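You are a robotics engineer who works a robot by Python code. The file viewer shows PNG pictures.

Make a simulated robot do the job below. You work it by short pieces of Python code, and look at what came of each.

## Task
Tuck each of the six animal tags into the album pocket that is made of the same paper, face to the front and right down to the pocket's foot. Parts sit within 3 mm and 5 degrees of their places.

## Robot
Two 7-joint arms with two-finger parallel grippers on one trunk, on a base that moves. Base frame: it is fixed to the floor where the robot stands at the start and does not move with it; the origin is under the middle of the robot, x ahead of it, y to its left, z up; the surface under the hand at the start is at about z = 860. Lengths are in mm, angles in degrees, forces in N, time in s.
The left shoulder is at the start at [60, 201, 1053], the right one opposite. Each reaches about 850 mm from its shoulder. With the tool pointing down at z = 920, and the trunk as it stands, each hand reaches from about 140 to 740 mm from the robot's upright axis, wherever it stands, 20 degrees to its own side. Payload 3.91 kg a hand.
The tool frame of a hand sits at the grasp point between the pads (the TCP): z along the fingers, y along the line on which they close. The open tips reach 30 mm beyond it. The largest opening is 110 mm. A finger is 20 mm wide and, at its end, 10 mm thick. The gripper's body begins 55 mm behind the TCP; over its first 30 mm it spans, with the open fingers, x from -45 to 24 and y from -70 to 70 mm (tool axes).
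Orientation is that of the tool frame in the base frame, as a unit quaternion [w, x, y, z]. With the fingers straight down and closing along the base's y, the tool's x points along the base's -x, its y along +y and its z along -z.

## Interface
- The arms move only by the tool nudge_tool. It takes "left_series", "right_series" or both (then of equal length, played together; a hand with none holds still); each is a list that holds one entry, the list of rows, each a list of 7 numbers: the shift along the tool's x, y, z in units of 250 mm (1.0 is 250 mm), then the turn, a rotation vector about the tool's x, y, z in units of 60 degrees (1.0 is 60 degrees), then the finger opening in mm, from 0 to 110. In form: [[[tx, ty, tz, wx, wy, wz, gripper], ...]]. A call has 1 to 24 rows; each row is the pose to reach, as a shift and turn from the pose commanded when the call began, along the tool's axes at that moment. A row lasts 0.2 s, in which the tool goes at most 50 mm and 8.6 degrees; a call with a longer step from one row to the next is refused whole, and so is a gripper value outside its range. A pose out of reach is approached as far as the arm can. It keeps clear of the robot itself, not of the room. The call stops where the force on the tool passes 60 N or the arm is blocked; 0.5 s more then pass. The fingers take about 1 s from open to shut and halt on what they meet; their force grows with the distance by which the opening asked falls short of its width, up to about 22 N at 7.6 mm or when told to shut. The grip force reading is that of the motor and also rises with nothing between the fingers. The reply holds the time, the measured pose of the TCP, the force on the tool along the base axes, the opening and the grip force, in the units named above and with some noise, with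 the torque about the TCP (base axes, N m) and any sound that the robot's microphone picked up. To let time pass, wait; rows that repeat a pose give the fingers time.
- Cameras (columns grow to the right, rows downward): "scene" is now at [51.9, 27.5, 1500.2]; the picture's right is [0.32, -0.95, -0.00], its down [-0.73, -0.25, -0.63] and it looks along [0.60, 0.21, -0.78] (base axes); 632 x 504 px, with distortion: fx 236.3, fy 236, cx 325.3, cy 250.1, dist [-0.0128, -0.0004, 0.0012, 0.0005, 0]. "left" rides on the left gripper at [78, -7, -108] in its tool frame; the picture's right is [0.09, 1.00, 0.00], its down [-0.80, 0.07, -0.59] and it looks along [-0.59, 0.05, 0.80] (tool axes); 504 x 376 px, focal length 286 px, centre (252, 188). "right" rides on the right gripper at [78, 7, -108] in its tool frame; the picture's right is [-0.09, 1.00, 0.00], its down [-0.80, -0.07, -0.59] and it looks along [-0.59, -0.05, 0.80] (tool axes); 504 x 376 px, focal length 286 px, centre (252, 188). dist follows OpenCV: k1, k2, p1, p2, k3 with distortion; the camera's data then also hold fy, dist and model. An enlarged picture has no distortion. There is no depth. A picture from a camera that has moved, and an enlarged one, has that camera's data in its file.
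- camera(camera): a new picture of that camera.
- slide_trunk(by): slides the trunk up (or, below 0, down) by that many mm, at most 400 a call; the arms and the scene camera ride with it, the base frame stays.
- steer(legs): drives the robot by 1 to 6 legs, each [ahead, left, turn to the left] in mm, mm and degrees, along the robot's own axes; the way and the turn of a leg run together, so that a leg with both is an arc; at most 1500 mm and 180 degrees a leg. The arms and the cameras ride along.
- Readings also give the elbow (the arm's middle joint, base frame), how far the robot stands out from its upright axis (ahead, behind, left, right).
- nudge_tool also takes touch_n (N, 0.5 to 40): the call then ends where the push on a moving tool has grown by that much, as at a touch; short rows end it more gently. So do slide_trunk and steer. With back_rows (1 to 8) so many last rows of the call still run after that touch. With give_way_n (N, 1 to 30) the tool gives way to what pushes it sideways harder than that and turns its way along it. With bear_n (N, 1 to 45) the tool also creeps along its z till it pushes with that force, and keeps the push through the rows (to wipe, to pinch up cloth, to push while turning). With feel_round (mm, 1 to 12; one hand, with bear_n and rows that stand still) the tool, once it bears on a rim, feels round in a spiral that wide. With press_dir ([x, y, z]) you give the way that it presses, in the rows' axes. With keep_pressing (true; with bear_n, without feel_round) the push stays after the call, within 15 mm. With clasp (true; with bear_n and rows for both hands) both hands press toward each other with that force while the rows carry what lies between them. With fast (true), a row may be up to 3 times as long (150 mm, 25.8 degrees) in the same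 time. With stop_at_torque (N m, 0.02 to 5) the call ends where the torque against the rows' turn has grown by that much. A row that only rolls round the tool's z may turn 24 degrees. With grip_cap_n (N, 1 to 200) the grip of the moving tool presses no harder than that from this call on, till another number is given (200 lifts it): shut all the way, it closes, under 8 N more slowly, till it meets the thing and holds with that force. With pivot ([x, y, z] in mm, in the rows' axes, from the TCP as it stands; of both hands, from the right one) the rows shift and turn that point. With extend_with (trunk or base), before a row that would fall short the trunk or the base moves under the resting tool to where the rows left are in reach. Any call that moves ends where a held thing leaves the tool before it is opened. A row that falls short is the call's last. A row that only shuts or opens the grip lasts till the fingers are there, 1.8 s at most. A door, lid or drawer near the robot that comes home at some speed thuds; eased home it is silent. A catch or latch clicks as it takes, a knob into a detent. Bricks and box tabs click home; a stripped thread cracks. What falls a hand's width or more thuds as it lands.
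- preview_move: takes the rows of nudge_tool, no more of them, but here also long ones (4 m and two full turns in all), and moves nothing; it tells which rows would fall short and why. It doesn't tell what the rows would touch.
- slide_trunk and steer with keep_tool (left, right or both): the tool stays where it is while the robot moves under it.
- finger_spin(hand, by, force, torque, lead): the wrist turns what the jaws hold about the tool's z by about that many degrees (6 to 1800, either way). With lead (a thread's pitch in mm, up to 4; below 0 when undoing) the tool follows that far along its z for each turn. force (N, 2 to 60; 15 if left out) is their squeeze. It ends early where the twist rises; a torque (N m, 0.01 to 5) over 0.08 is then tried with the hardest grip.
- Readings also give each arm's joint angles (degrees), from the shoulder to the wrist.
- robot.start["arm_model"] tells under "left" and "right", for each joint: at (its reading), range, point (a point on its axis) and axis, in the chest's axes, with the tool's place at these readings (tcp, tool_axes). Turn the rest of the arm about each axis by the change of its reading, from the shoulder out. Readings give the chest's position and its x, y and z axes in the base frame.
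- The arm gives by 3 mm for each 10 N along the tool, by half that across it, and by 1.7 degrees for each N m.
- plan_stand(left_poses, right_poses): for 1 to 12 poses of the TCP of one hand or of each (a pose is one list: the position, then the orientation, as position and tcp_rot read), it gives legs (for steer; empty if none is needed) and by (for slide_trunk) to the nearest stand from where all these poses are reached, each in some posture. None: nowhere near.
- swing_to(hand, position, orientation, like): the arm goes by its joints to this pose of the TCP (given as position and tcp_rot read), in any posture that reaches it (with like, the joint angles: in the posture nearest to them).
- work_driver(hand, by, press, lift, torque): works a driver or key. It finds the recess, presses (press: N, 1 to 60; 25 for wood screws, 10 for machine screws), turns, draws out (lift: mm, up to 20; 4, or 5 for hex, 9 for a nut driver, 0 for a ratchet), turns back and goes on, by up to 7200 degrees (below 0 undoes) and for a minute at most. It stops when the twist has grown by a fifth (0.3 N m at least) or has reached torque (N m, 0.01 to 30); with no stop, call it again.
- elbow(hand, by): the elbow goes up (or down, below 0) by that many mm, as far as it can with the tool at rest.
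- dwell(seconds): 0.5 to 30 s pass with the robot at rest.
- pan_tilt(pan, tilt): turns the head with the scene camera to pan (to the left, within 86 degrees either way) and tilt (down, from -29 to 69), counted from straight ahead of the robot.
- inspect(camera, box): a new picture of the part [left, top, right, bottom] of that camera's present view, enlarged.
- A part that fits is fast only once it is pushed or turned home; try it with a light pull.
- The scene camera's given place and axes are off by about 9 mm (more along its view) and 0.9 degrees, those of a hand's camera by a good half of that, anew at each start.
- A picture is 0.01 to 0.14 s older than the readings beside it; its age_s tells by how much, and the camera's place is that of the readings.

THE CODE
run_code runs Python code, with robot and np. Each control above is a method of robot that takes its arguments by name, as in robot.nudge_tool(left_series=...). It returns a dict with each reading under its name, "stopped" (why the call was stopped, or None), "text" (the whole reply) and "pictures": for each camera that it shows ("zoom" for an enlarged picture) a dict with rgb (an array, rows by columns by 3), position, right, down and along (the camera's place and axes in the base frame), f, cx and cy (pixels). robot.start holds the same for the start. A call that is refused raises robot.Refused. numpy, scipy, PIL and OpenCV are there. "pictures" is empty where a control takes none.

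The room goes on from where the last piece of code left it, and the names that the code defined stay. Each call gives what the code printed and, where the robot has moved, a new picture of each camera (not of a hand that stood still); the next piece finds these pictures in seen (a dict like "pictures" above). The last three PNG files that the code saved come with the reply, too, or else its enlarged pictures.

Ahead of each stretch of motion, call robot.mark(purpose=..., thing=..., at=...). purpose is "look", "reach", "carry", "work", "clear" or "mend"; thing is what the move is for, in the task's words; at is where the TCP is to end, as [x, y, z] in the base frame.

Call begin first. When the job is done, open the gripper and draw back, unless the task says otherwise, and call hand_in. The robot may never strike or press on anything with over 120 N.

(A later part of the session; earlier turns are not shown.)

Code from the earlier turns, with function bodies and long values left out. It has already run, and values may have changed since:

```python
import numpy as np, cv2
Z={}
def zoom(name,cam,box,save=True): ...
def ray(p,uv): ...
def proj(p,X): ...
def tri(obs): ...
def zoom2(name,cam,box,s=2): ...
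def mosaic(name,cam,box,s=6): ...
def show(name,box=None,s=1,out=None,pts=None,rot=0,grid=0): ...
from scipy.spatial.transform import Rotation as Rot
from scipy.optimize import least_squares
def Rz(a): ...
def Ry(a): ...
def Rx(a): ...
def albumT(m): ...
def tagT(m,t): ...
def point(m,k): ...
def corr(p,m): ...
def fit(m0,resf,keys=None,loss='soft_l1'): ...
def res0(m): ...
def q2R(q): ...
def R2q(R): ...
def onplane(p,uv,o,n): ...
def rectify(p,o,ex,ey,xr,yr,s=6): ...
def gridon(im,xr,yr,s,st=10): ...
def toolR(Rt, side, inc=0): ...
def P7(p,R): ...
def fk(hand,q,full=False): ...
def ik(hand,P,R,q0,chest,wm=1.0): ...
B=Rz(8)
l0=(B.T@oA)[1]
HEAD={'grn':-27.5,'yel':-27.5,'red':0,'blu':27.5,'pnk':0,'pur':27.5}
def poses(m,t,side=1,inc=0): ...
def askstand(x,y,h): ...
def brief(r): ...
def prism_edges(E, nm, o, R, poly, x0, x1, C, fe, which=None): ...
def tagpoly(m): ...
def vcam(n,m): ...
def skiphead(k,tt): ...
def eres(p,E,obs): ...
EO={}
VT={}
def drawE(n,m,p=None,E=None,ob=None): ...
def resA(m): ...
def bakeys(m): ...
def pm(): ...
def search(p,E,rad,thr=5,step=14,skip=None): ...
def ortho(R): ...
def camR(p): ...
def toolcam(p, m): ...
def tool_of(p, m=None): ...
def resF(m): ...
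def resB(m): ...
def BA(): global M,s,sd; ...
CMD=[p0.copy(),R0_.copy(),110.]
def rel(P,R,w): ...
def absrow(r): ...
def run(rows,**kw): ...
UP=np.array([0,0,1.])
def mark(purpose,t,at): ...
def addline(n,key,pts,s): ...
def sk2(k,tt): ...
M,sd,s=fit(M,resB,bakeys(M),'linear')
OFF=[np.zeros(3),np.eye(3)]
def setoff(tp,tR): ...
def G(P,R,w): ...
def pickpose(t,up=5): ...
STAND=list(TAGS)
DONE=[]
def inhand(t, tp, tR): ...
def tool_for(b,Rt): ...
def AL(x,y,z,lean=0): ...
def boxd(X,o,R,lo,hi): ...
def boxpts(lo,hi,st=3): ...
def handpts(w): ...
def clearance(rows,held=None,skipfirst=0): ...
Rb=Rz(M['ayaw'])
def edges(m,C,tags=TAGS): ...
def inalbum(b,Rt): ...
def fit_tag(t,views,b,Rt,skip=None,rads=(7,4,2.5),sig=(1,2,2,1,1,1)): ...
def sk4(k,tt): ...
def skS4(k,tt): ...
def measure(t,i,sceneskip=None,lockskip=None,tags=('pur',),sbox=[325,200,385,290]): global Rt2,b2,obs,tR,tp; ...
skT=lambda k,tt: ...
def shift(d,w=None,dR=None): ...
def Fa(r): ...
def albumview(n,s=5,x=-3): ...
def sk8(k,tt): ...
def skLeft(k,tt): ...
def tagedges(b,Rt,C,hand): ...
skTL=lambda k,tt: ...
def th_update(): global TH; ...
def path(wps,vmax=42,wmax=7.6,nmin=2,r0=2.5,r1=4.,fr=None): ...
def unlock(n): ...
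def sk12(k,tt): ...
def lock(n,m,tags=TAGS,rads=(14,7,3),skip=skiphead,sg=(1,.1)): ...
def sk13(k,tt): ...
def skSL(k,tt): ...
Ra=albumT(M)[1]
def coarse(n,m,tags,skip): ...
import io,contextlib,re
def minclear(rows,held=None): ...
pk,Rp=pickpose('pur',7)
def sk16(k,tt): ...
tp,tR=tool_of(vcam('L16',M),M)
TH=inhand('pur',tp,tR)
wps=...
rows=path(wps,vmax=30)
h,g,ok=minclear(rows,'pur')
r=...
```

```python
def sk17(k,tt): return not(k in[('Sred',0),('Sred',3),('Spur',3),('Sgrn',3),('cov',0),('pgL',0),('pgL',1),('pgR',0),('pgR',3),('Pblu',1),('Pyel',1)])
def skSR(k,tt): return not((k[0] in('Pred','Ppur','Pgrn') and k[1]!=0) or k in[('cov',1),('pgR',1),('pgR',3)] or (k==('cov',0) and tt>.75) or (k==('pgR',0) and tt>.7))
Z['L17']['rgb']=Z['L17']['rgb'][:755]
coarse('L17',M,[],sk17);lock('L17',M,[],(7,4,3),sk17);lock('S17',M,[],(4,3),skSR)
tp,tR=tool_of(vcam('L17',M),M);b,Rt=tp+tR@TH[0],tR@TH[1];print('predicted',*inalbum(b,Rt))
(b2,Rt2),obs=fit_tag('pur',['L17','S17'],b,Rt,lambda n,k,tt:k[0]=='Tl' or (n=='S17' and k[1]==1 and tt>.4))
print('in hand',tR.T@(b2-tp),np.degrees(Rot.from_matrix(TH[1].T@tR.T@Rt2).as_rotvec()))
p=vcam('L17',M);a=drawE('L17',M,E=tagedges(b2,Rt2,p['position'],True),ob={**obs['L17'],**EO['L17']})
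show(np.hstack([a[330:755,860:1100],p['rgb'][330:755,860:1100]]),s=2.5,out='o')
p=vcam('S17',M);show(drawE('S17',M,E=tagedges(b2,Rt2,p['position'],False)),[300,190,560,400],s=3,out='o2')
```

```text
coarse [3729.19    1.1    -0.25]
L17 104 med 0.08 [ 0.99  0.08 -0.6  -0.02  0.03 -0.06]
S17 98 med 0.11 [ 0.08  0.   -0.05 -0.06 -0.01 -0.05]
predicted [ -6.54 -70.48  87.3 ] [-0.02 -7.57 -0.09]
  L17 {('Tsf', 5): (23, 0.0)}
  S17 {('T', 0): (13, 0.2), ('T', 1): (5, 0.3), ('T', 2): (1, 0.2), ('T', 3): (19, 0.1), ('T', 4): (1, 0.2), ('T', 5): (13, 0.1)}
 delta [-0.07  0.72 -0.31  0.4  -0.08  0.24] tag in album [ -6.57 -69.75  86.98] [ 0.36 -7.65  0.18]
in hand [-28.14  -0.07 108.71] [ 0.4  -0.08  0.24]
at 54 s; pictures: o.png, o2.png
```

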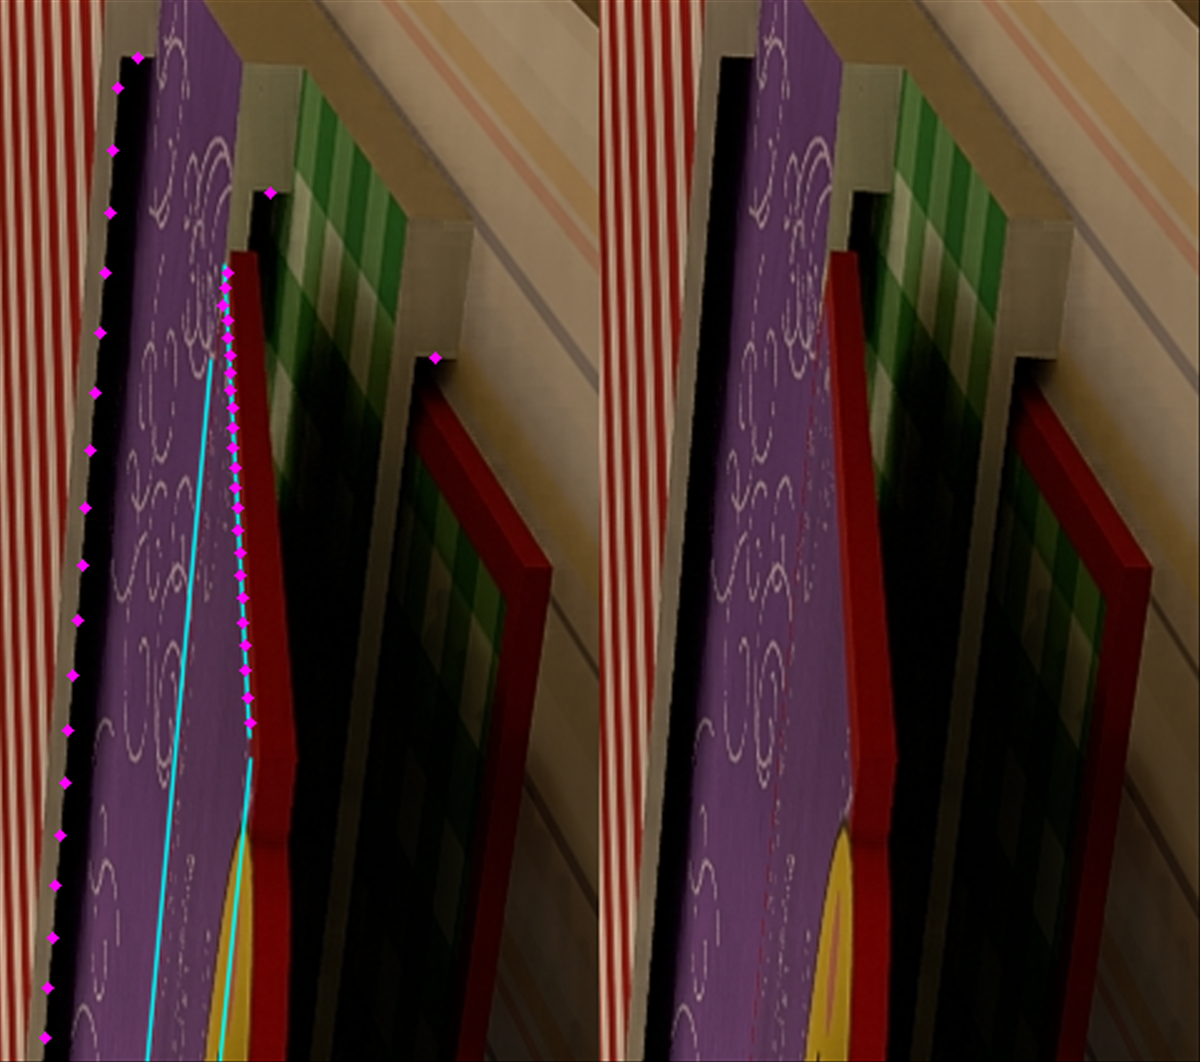

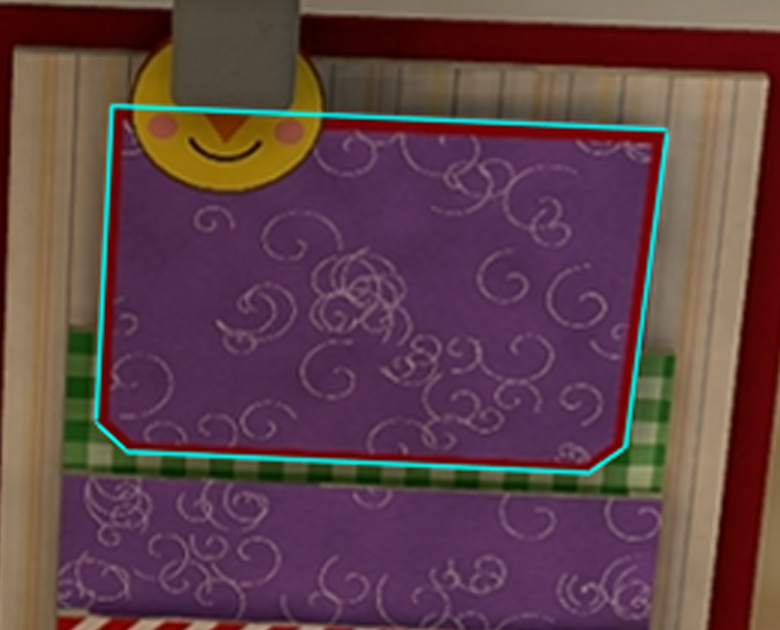

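```python
th_update();unlock('L17');unlock('S17')
wps=[G(*AL(-3.1,-70.9,84.3,7.9),0),G(*AL(-3.1,-70.9,80,7.9),0),G(*AL(-3.3,-70.9,76.7,7.9),0)]
rows=path(wps,vmax=1.8,r0=1,r1=2,fr=Ra);print(len(rows));mark('carry','pur',wps[-1][0])
r=run(rows,touch_n=3.5);Fa(r)
mosaic('L18','left',[184,0,352,126],6);coarse('L18',M,[],sk17);lock('L18',M,[],(7,4,3),sk17)
tp,tR=tool_of(vcam('L18',M),M);print('tag',*inalbum(tp+tR@TH[0],tR@TH[1]),'finger corner',inalbum(tp+tR@[0,10.6,30],tR)[0]);unlock('L18')
show('L18',[300,200,800,756],s=1.7,out='o');albumview('S18',3.5,-5)
```

```text
8
stopped: None | clock=55.6 position=[590.5, 141.4, 1074.3] tcp_rot=[-0.1, 0.65, 0.745, -0.113] ft_force=[0.3, -0.1, -0.4] torque=[0.02, 0.01, -0.02] width=0.3 finger_force=20.5 joint angles=[-12.4, 37.1, -40.3, 78.6, 8.3, 81.2, -78.5]
   ["left joints allow a turn about the tool's z of: [110.0, -290.0]"]
   cam-derived minus commanded (tool axes): [ 1.33 -1.41 -0.87] [0.17 0.39 0.06]
   F album [ 0.43 -0.14 -0.24] T [ 0.03  0.01 -0.01]
coarse [3709.07    0.3     0.  ]
L18 103 med 0.07 [ 0.36 -0.2  -0.01 -0.04 -0.02 -0.02]
tag [ -3.7  -70.13  77.47] [ 0.37 -7.64  0.06] finger corner [ -3.47 -42.35 157.02]
at 56 s; pictures: scene, left, o.png, alb.png
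```

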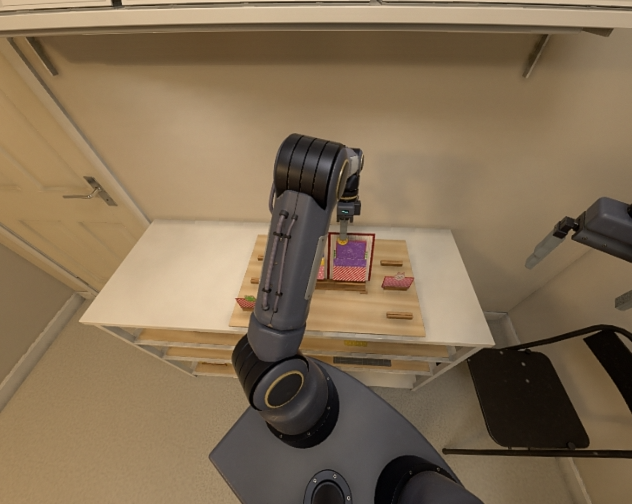

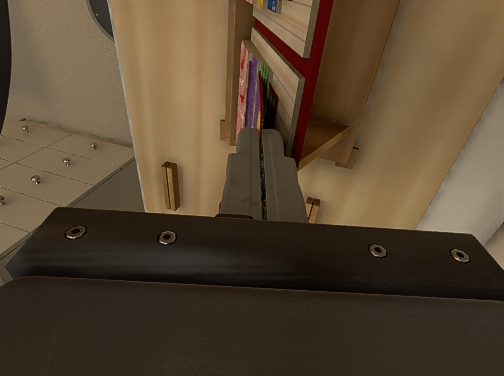

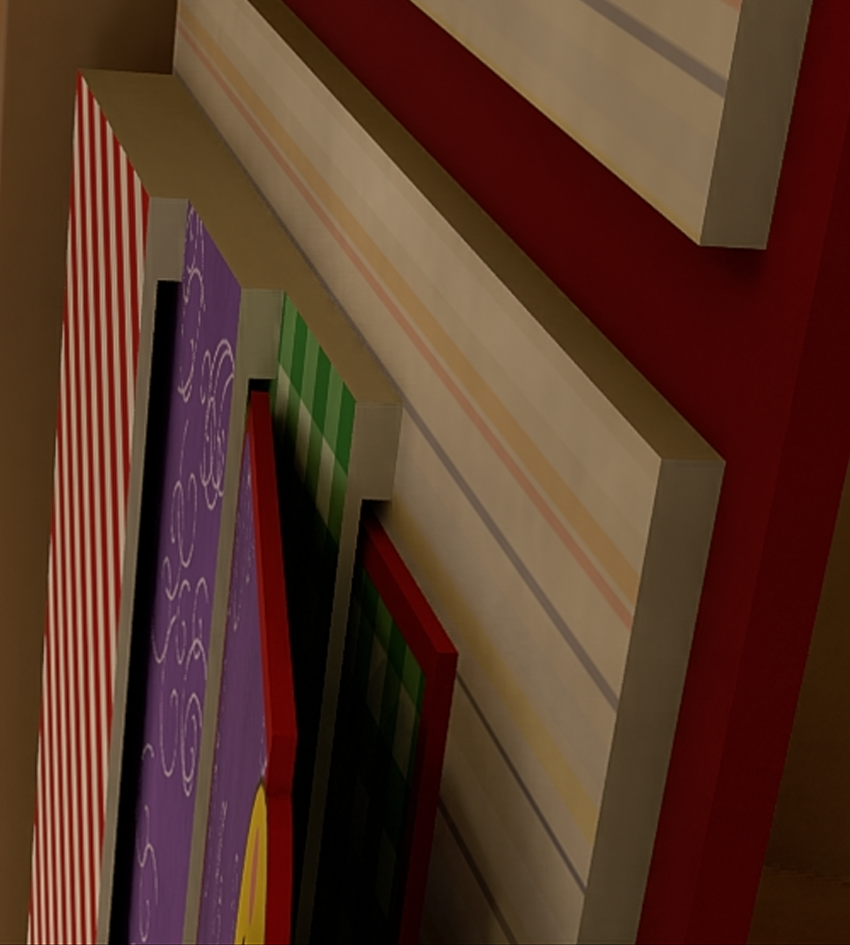

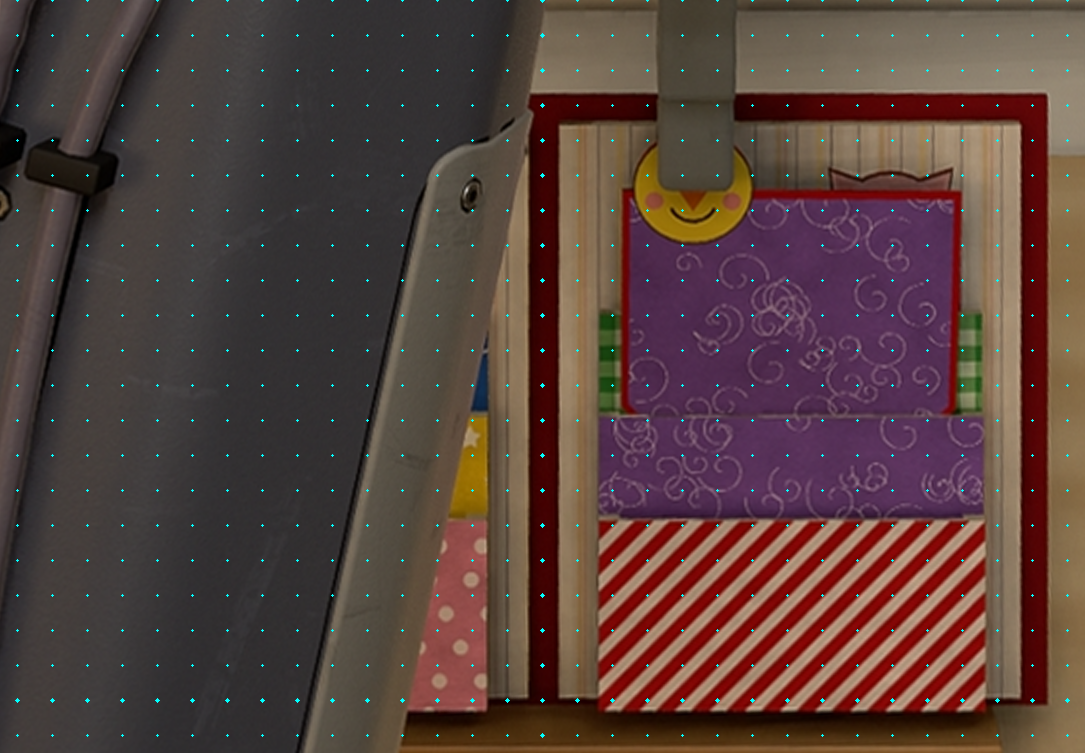

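```python
g=(CMD[0]-CMD[1][:,2]*26,CMD[1],4.6);mark('clear','pur',g[0])
rows=[[0,0,0,0,0,0,4.6]]+[q[:6]+[4.6] for q in path([g],vmax=5,r0=2,r1=1)]
r=run(rows);Fa(r)
albumview('S19',3.5,-4.2)
```

```text
stopped: None | clock=57.7 position=[598.7, 140.3, 1097.1] tcp_rot=[-0.098, 0.652, 0.743, -0.115] ft_force=[0.0, 0.7, -0.1] torque=[0.02, 0.02, -0.03] width=4.5 finger_force=0.1 joint angles=[-12.0, 36.3, -40.0, 74.5, 8.0, 85.6, -78.2]
   ["left joints allow a turn about the tool's z of: [110.0, -280.0]"]
   cam-derived minus commanded (tool axes): [ 1.68 -0.83 -1.2 ] [ 0.01 -0.18  0.32]
   F album [ 0.13  0.69 -0.05] T [ 0.03  0.02 -0.02]
at 58 s; pictures: scene, left, alb.png
```

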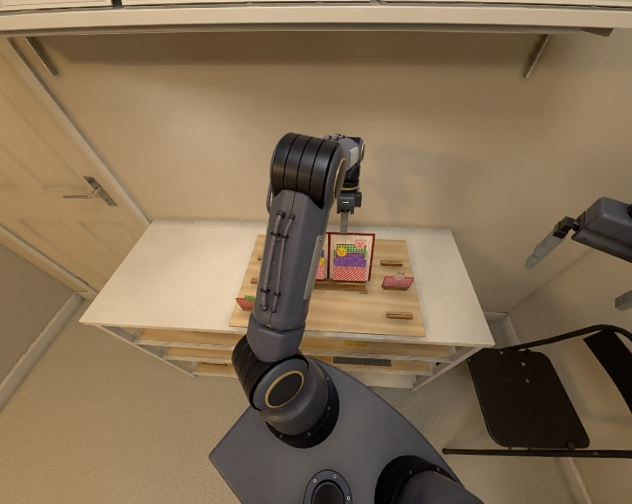

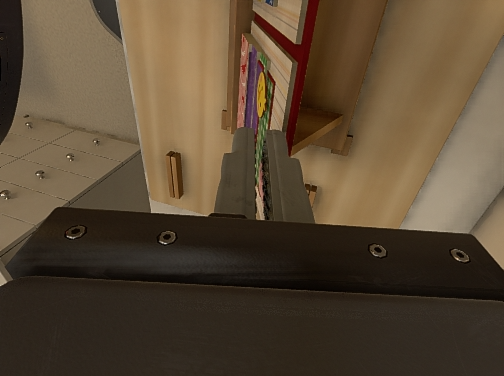

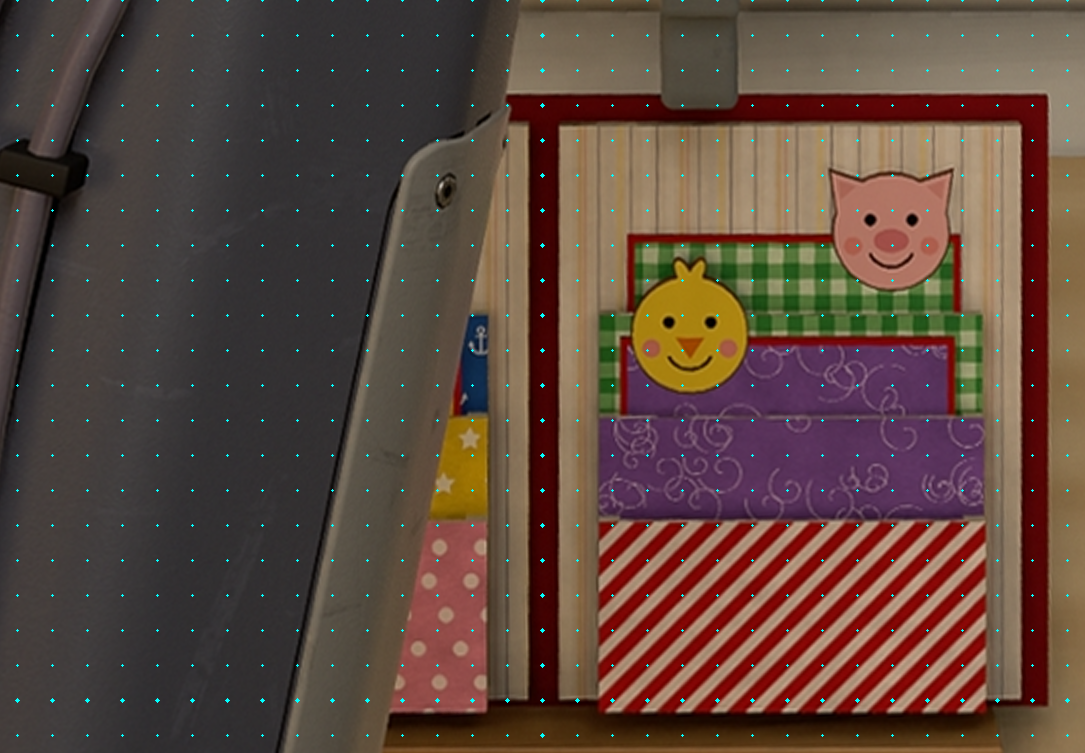

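```python
DONE.append('pur');OFF[:]=[B@[.5,-1.,-1.0],np.eye(3)]
pk,Rp=pickpose('pnk',7)
wps=[G(B@[578,-145+l0,1106],Rb@Ry(9)@Rb.T@Rp,16),G(pk+UP*60,Rp,20),G(pk,Rp,16)]
rows=path(wps,vmax=30);h,g,ok=minclear(rows)
if h>5 and ok:
    mark('reach','pnk',pk);r=run(rows)
    mosaic('L20','left',[104,0,504,225],4);VT['L20']=list(STAND)
    tp,tR=tool_of(Z['L20']);print('grip point in tool',tR.T@(pk-tp),np.degrees(Rot.from_matrix(tR.T@Rp).as_rotvec()))
    show(drawE('L20',M),s=.8,out='o')
```

```text
14 rows; hand [(15.2, 'cover'), (17.0, 'cover'), (20.4, 'cover'), (24.7, 'cover'), (29.4, 'cover'), (33.8, 'page'), (44.9, 'cover'), (63.7, 'cover'), (51.6, 'pnkh'), (31.5, 'pnkh'), (10.7, 'pnkh'), (7.5, 'pnkh'), (7.1, 'pnkh'), (7.0, 'pnkh')] 
 tag [] 
 every row is in reach
stopped: None | clock=61.4 position=[543.2, -59.9, 976.8] tcp_rot=[-0.002, 0.656, 0.755, 0.002] ft_force=[-0.1, -0.2, 0.3] torque=[-0.02, 0.0, 0.0] width=15.4 finger_force=0.1 joint angles=[-34.2, 52.1, -36.3, 88.3, 10.3, 49.7, -53.0]
   ["left joints allow a turn about the tool's z of: [160.0, -260.0]"]
   cam-derived minus commanded (tool axes): [ 0.09 -1.46 -1.85] [-0.04  0.25 -0.24]
grip point in tool [0.9  0.96 0.85] [ 0.04 -0.25  0.24]
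at 61 s; pictures: scene, left, o.png
```

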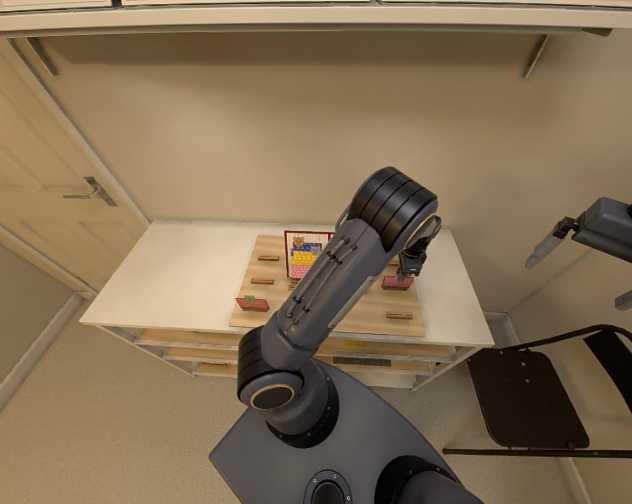

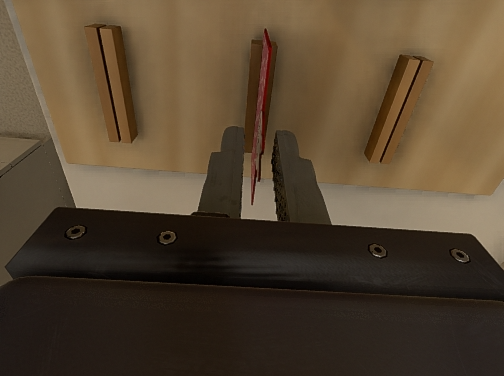

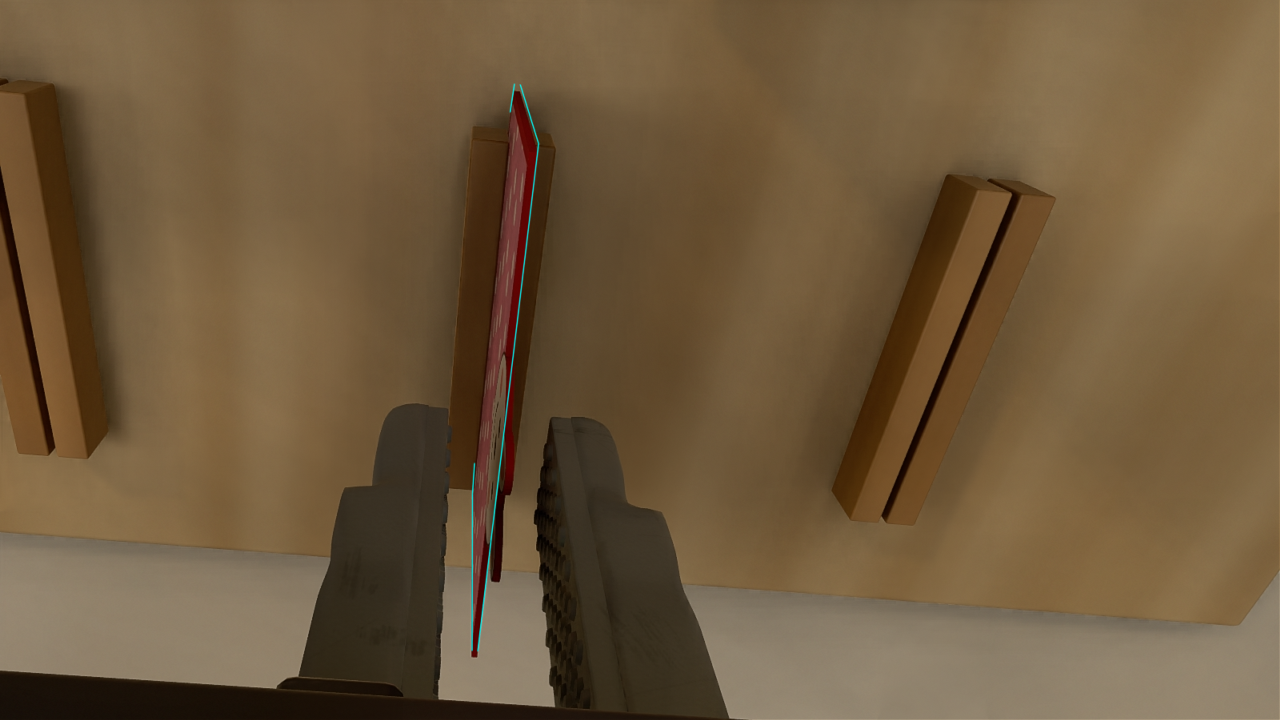

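```python
TH=inhand('pnk',tp,tR);TH[0][0]-=1.1;print(TH[0])
r=run([[0,0,0,0,0,0,0.]])
OFF[:]=[B@[.5,-.9,-.6],np.eye(3)]
wps=[(CMD[0]+UP*28,CMD[1],0),G(*tool_for(B@[528,-205+l0,945],Rb@Ry(6)),0),G(*AL(-42,-90,70,12),0),G(*AL(-24,45,70,8),0),G(*AL(-9,70.9,60.5,7.2),0)]
rows=path(wps,vmax=32);h,g,ok=minclear(rows,'pnk')
if h>4 and g>1.5 and ok:
    mark('carry','pnk',AL(-6.5,71,48.5,7.2)[0]);r=run(rows);STAND.remove('pnk')
    mosaic('L21','left',[184,0,352,126],6);mosaic('S21','scene',[280,200,385,284],6);VT['L21']=[]
    show(drawE('L21',M),s=1.2,out='o');show('S21',s=1.5)
```

```text
[ -0.68   0.   109.77]
stopped: None | clock=62.2 position=[544.8, -59.6, 977.7] tcp_rot=[0.002, 0.655, 0.756, -0.001] ft_force=[-0.4, 0.5, -0.6] torque=[-0.01, 0.04, 0.02] width=0.2 finger_force=20.9 joint angles=[-33.9, 51.7, -36.2, 88.5, 10.5, 49.4, -53.3]
   ['left_mean force: [0.13, -0.17, 0.16]', 'right_mean force: [-0.04, 0.01, 0.16]', "left joints allow a turn about the tool's z of: [160.0, -260.0]"]
   cam-derived minus commanded (tool axes): [ 0.73 -1.07 -1.95] [-0.02 -0.26 -0.09]
15 rows; hand [(40.7, 'cover'), (45.9, 'cover'), (58.3, 'cover'), (60.0, 'cover'), (56.1, 'cover'), (50.9, 'page'), (47.5, 'inhgrn'), (43.8, 'inhgrn'), (41.5, 'page'), (36.6, 'page'), (30.6, 'page'), (23.5, 'page'), (15.0, 'page'), (7.8, 'inhblu'), (5.9, 'inhblu')] 
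 tag [(43.2, 'cover'), (43.3, 'cover'), (38.4, 'cover'), (34.7, 'cover'), (28.2, 'Pred'), (29.6, 'Pred'), (33.7, 'Pred'), (33.7, 'Ppur'), (30.9, 'Ppur'), (27.4, 'Ppur'), (22.5, 'Ppur'), (16.5, 'Pyel'), (8.6, 'Pyel'), (3.3, 'Pyel'), (1.8, 'Pyel')] 
 every row is in reach
stopped: None | clock=66.3 position=[563.6, 251.5, 1062.0] tcp_rot=[-0.103, 0.649, 0.745, -0.114] ft_force=[0.2, -0.7, -0.4] torque=[0.04, 0.01, 0.0] width=0.2 finger_force=20.3 joint angles=[-4.4, 30.0, -44.1, 86.8, 3.9, 76.8, -90.6]
   ["left joints allow a turn about the tool's z of: [90.0, -310.0]"]
   cam-derived minus commanded (tool axes): [ 0.62 -1.68  0.24] [-0.06  0.   -0.12]
at 66 s; pictures: scene, left, o.png, S21.png
```

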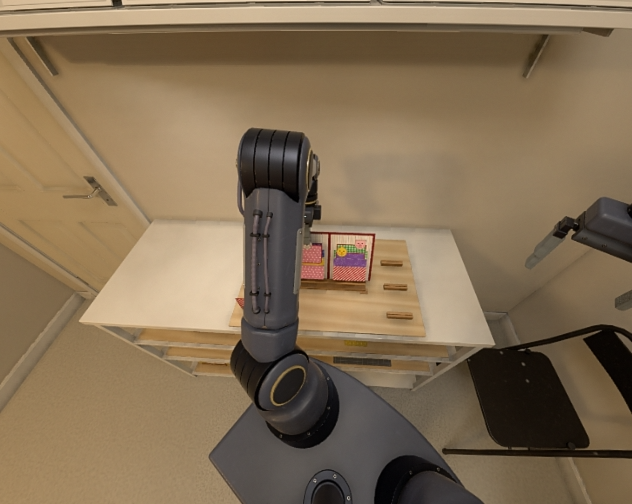

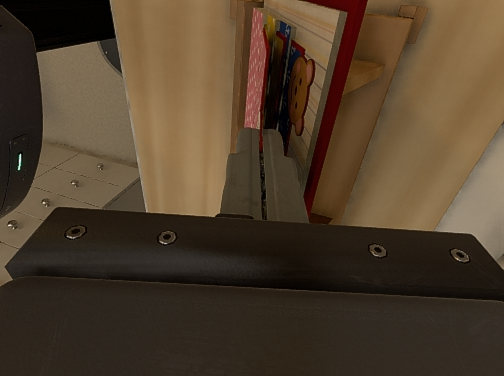

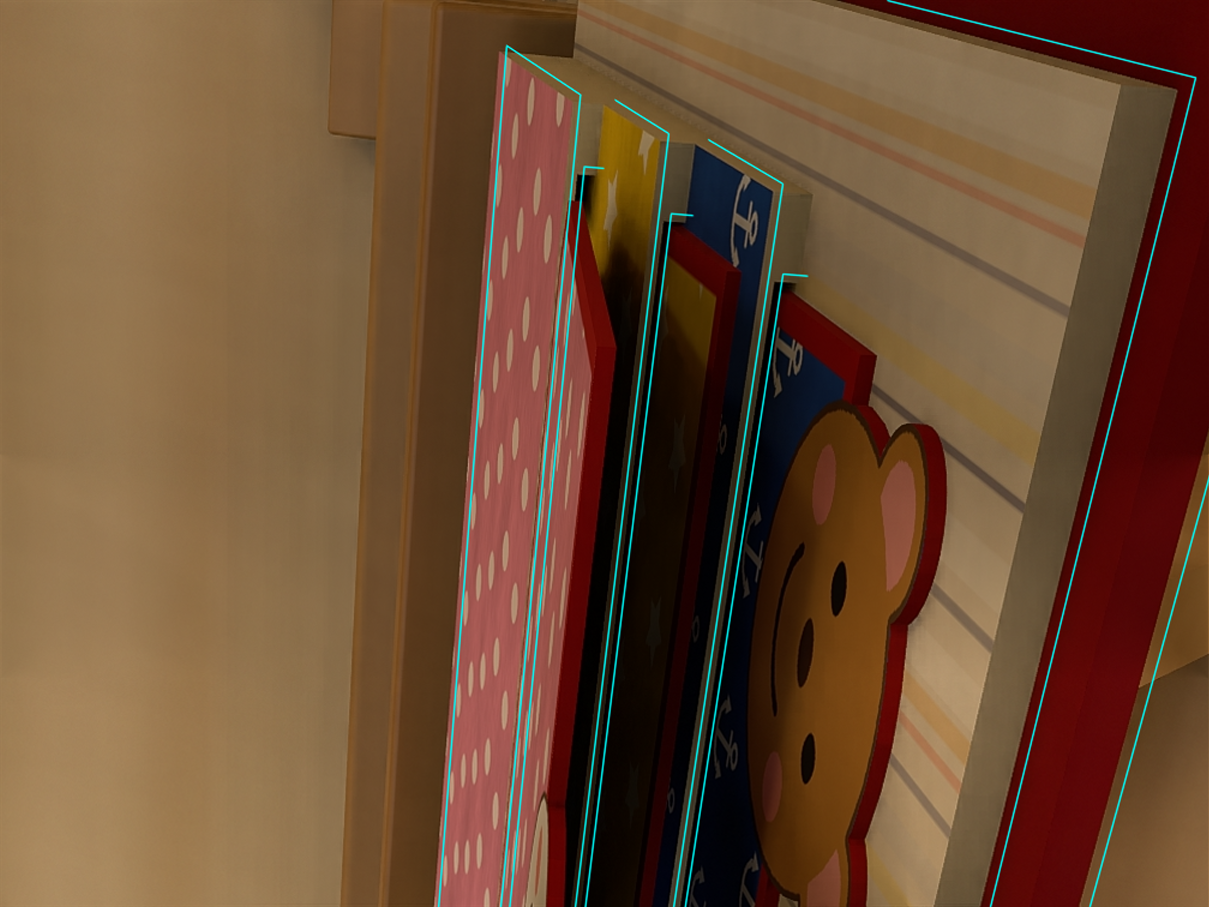

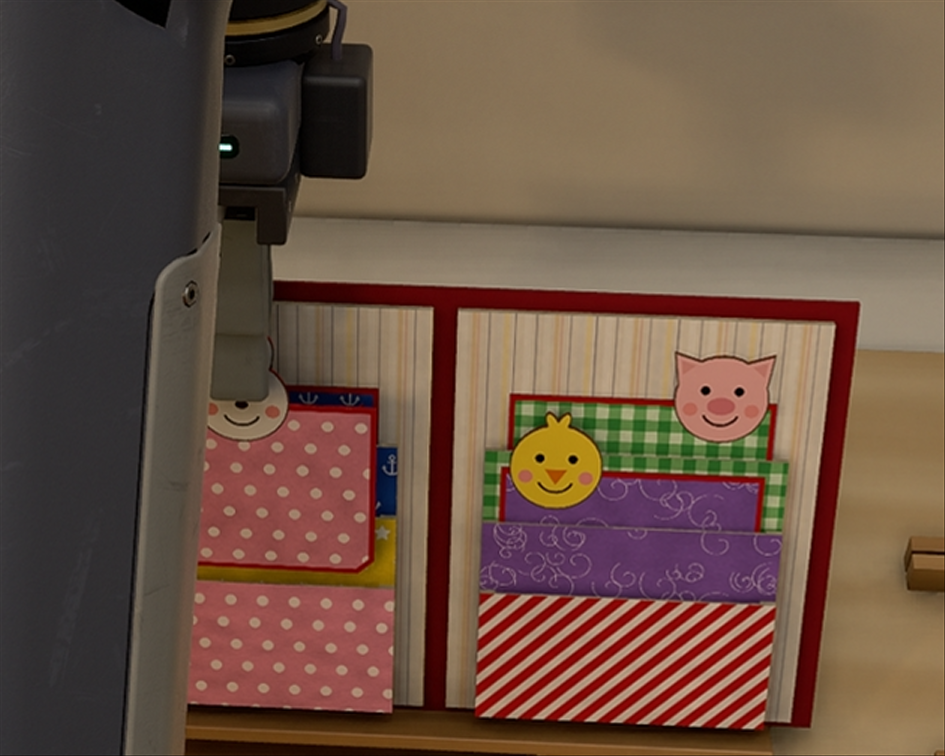

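```python
def sk21(k,tt): return not(k in[('Spnk',3),('Syel',3),('Sblu',3),('cov',0),('pgL',0),('pgL',3),('Pblu',3),('Pyel',3),('Ppnk',2),('Ppnk',3)] or (k in[('Sblu',0),('Syel',0),('Pblu',0),('Pyel',0)] and tt<.12))
coarse('L21',M,[],sk21);lock('L21',M,[],(7,4,3),sk21);lock('S21',M,[],(4,3),skSL)
tp,tR=tool_of(vcam('L21',M),M);b,Rt=tp+tR@TH[0],tR@TH[1];print('predicted',*inalbum(b,Rt))
(b2,Rt2),obs=fit_tag('pnk',['L21','S21'],b,Rt,lambda n,k,tt:k[0]=='Tl' or (n=='S21' and skTL(k,tt)))
print('in hand',tR.T@(b2-tp),np.degrees(Rot.from_matrix(TH[1].T@tR.T@Rt2).as_rotvec()))
p=vcam('L21',M);a=drawE('L21',M,E=tagedges(b2,Rt2,p['position'],True),ob={**obs['L21'],**EO['L21']})
for X in ([-.6,48,6],[-.6,48,72]): cv2.circle(a,tuple(int(round(v)) for v in proj(p,b2+Rt2@X)),2,(0,255,0),-1)
show(np.hstack([a[30:430,400:640],p['rgb'][30:430,400:640]]),s=2.5,out='o')
p=vcam('S21',M);show(drawE('S21',M,E=tagedges(b2,Rt2,p['position'],False)),[110,230,310,420],s=3.5,out='o2')
```

```text
coarse [3080.18    0.7    -0.75]
L21 67 med 0.15 [ 0.41  0.03 -1.04  0.03 -0.03  0.14]
S21 143 med 0.11 [-0.04 -0.09 -0.49 -0.05 -0.01 -0.01]
predicted [-9.5  71.37 60.61] [ 0.04 -7.32 -0.  ]
  L21 {('Tf', 0): (7, -0.3), ('Tsf', 5): (13, 0.1)}
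  S21 {('T', 0): (6, -0.0), ('T', 1): (12, 0.2), ('T', 2): (1, -0.1), ('T', 3): (10, -0.0)}
 delta [-0.14  0.39 -0.13  1.28  0.26  0.73] tag in album [-9.62 71.76 60.46] [ 1.27 -7.06  0.81]
in hand [ -0.29  -0.14 109.91] [1.28 0.26 0.73]
at 66 s; pictures: o.png, o2.png
```

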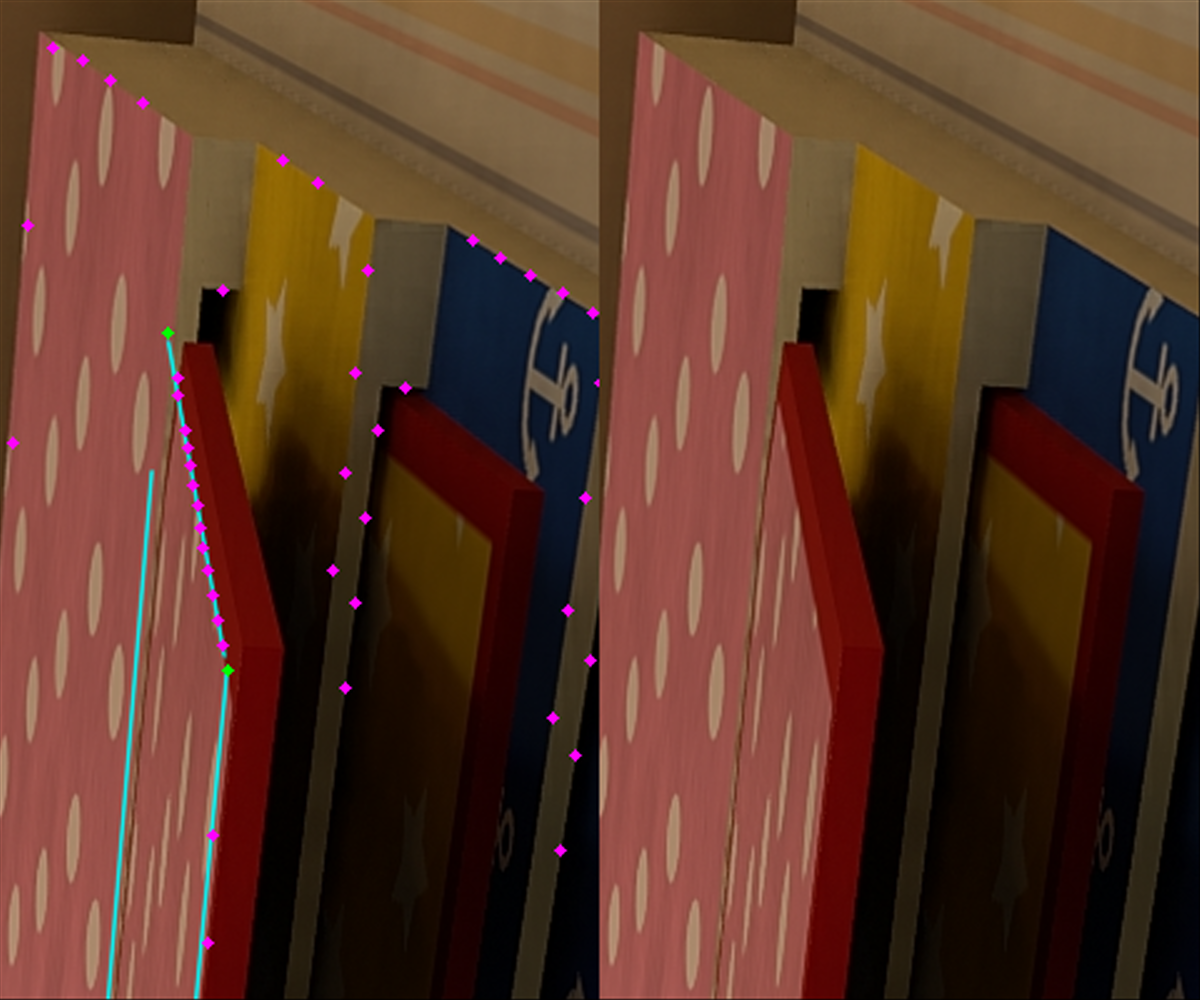

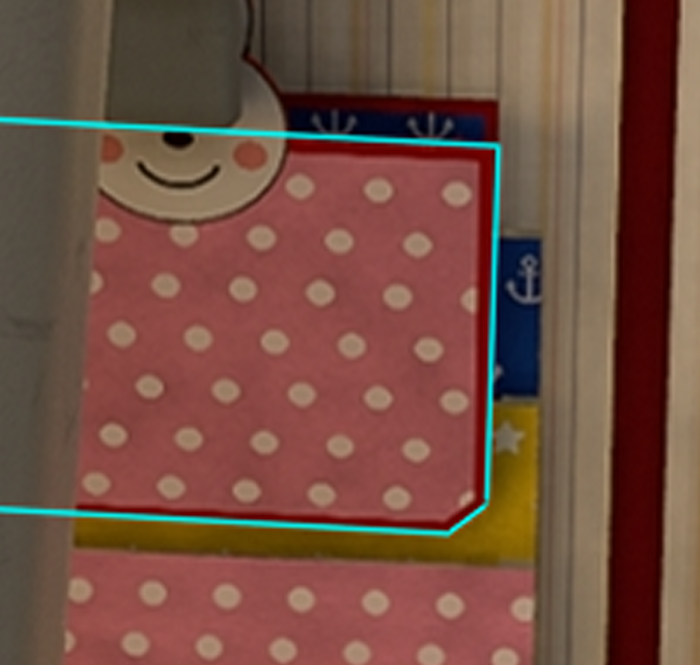

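```python
def fit_tag2(t,nL,nS,b,Rt,pts,skip):
    pL,pS=vcam(nL,M),vcam(nS,M);x=np.zeros(6)
    pose=lambda x:(b+Rt@x[:3],Rt@Rot.from_rotvec(np.radians(x[3:])).as_matrix())
    X=np.array([q[0] for q in pts],float);U=np.array([q[1] for q in pts],float)
    for rad in (4,2.5):
        ob=search(pS,tagedges(*pose(x),pS['position'],False),rad,step=8,skip=lambda k,tt:(k[1]==0 and abs(48-96*tt-HEAD[t])<21) or skip(k,tt))
        f=lambda x:np.r_[eres(pS,tagedges(*pose(x),pS['position'],False),ob)*.7,(proj(pL,pose(x)[0]+X@pose(x)[1].T)-U).ravel(),x/[1,2,2,1,.5,.3]]
        x=least_squares(f,x,loss='soft_l1').x
    print('delta',x,'corner res',(proj(pL,pose(x)[0]+X@pose(x)[1].T)-U).ravel(),{k:round(float(np.median(eres(pS,tagedges(*pose(x),pS['position'],False),{k:u}))),1) for k,u in ob.items()},'\n tag',*inalbum(*pose(x)));return pose(x)
b2,Rt2=fit_tag2('pnk','L21','S21',b,Rt,[([-.6,47.9,6],(473.6,167.2)),([-.6,47.9,72],(497.2,288.8))],lambda k,tt:skTL(k,tt) or (k[1]==1 and tt<.4))
```

```text
delta [ 0.1  -0.02 -0.36  0.44 -0.02 -0.02] corner res [-0.06 -0.02  0.03 -0.02] {('T', 0): -0.1, ('T', 1): 0.0, ('T', 2): 0.1, ('T', 3): -0.1} 
 tag [-9.36 71.34 60.27] [ 0.48 -7.34  0.01]
at 66 s; pictures: none, as the robot has not moved
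```

```python
th_update();unlock('L21');unlock('S21')
wps=[G(*AL(-6.0,70.9,56.5,7.2),0),G(*AL(-6.0,70.9,52,7.2),0),G(*AL(-6.25,70.9,48.2,7.2),0)]
rows=path(wps,vmax=1.8,r0=1,r1=2,fr=Ra);print(len(rows));mark('carry','pnk',wps[-1][0])
r=run(rows,touch_n=3.5);Fa(r)
mosaic('L22','left',[184,0,352,126],6);coarse('L22',M,[],sk21);lock('L22',M,[],(7,4,3),sk21)
tp,tR=tool_of(vcam('L22',M),M);print('tag',*inalbum(tp+tR@TH[0],tR@TH[1]),'finger corners',inalbum(tp+tR@[0,10.6,30],tR)[0],inalbum(tp+tR@[0,15.2,2],tR)[0]);unlock('L22')
show('L22',[380,0,880,556],s=1.7,out='o');albumview('S22',3.5,-8)
```

```text
9
stopped: None | clock=68.2 position=[562.0, 251.1, 1048.9] tcp_rot=[-0.101, 0.649, 0.745, -0.118] ft_force=[-0.3, 0.8, 1.5] torque=[0.02, 0.04, 0.0] width=0.2 finger_force=20.5 joint angles=[-3.3, 30.8, -43.5, 87.7, 4.6, 75.2, -91.3]
   ["left joints allow a turn about the tool's z of: [90.0, -310.0]"]
   cam-derived minus commanded (tool axes): [-0.02 -1.28 -1.56] [ 0.1   0.04 -0.04]
   F album [-0.8   0.83  1.28] T [0.02 0.04 0.01]
coarse [3147.67    0.5    -1.  ]
L22 64 med 0.12 [ 0.03 -0.66 -0.55 -0.    0.04  0.18]
tag [-6.38 70.47 49.23] [ 0.02 -7.11 -0.07] finger corners [ -5.85  71.41 130.04] [ -4.74  71.49 158.39]
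at 68 s; pictures: scene, left, o.png, alb.png
```

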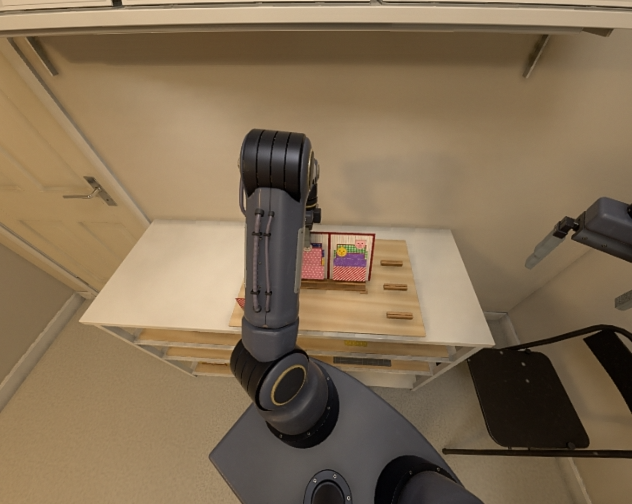

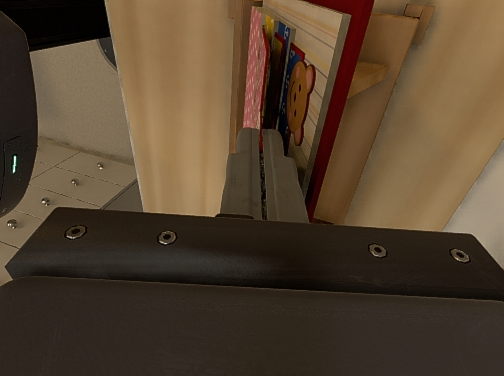

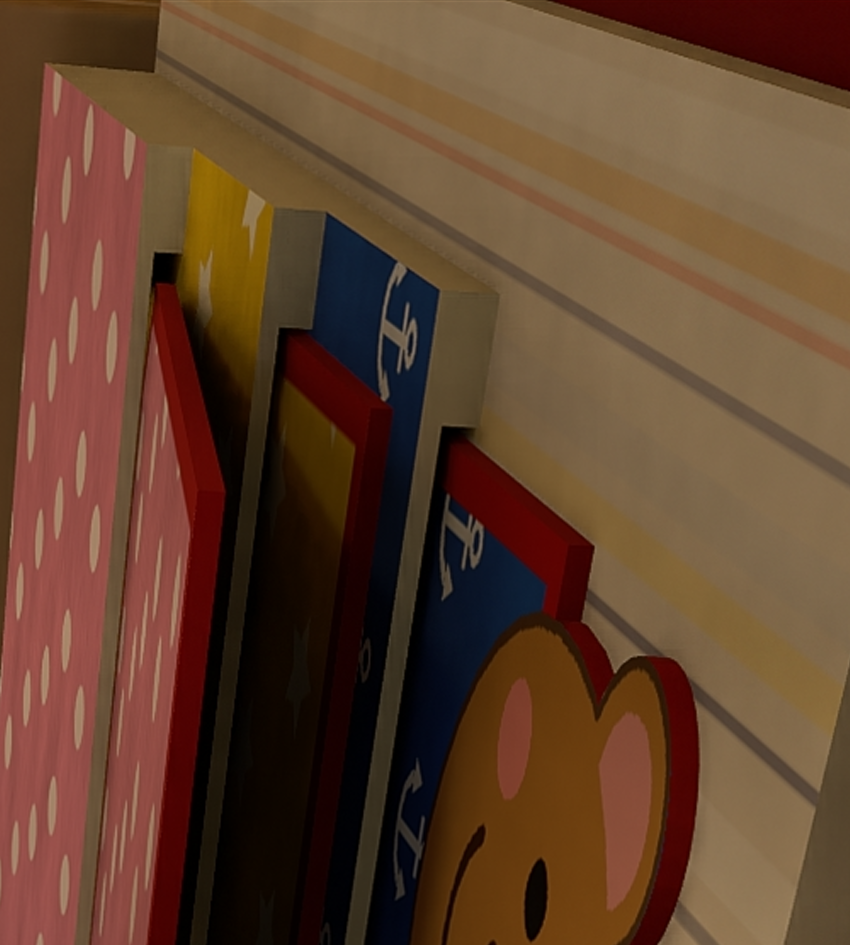

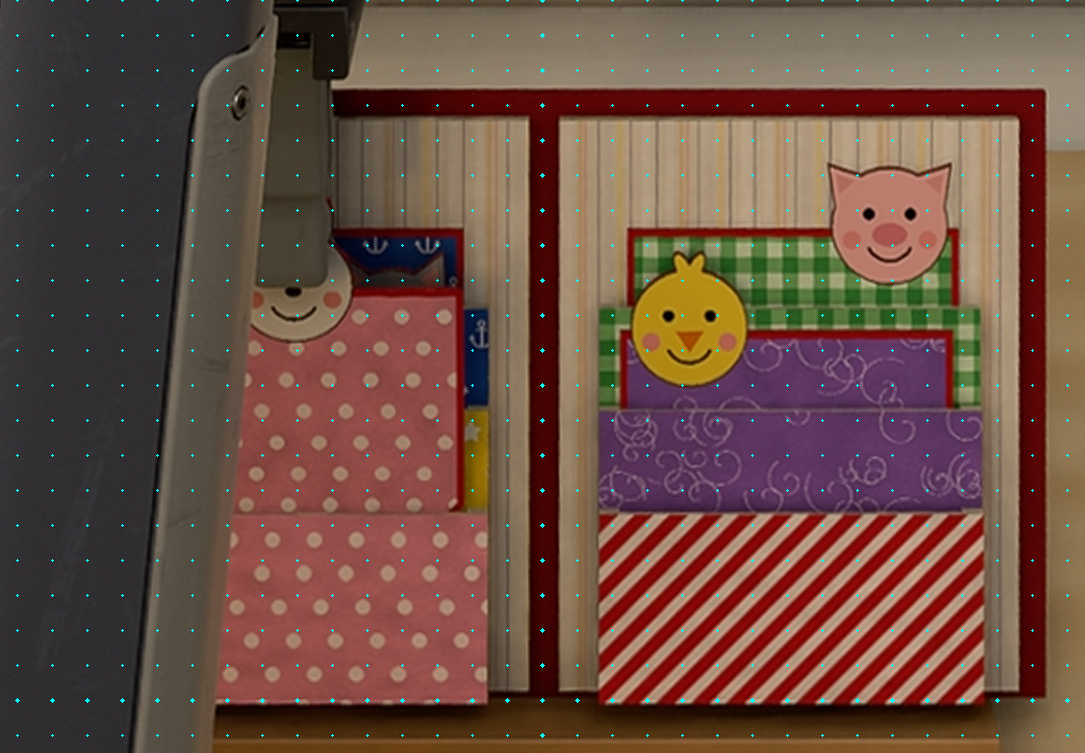

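```python
g=(CMD[0]-CMD[1][:,2]*31,CMD[1],4.6);mark('clear','pnk',g[0])
rows=[[0,0,0,0,0,0,4.6]]+[q[:6]+[4.6] for q in path([g],vmax=5,r0=2,r1=1)]
r=run(rows);Fa(r)
albumview('S23',3.5,-7.1)
DONE.append('pnk');OFF[:]=[B@[.5,-1.,-1.0],np.eye(3)]
pk,Rp=pickpose('red',7)
wps=[G(B@[545,130+l0,1092],Rb@Ry(10)@Rb.T@Rp,16),G(pk+UP*58,Rp,20),G(pk,Rp,16)]
rows=path(wps,vmax=30);h,g,ok=minclear(rows)
```

```text
stopped: None | clock=70.5 position=[571.9, 253.2, 1078.9] tcp_rot=[-0.102, 0.649, 0.744, -0.119] ft_force=[0.4, -0.3, 0.0] torque=[0.0, 0.02, -0.01] width=4.5 finger_force=0.0 joint angles=[-3.7, 29.5, -43.5, 83.3, 3.7, 80.7, -90.5]
   ["left joints allow a turn about the tool's z of: [90.0, -310.0]"]
   cam-derived minus commanded (tool axes): [ 0.72 -1.31 -1.11] [0.08 0.07 0.  ]
   F album [ 0.32 -0.35  0.15] T [ 0.01  0.02 -0.01]
15 rows; hand [(6.4, 'inhblu'), (11.9, 'inhblu'), (23.0, 'inhblu'), (37.5, 'inhblu'), (52.8, 'inhblu'), (71.0, 'page'), (90.5, 'cover'), (72.5, 'redh'), (59.0, 'redh'), (45.8, 'redh'), (31.1, 'redh'), (10.9, 'redh'), (7.2, 'redh'), (6.8, 'redh'), (6.7, 'redh')] 
 tag [] 
 every row is in reach
at 71 s; pictures: scene, left, alb.png
```

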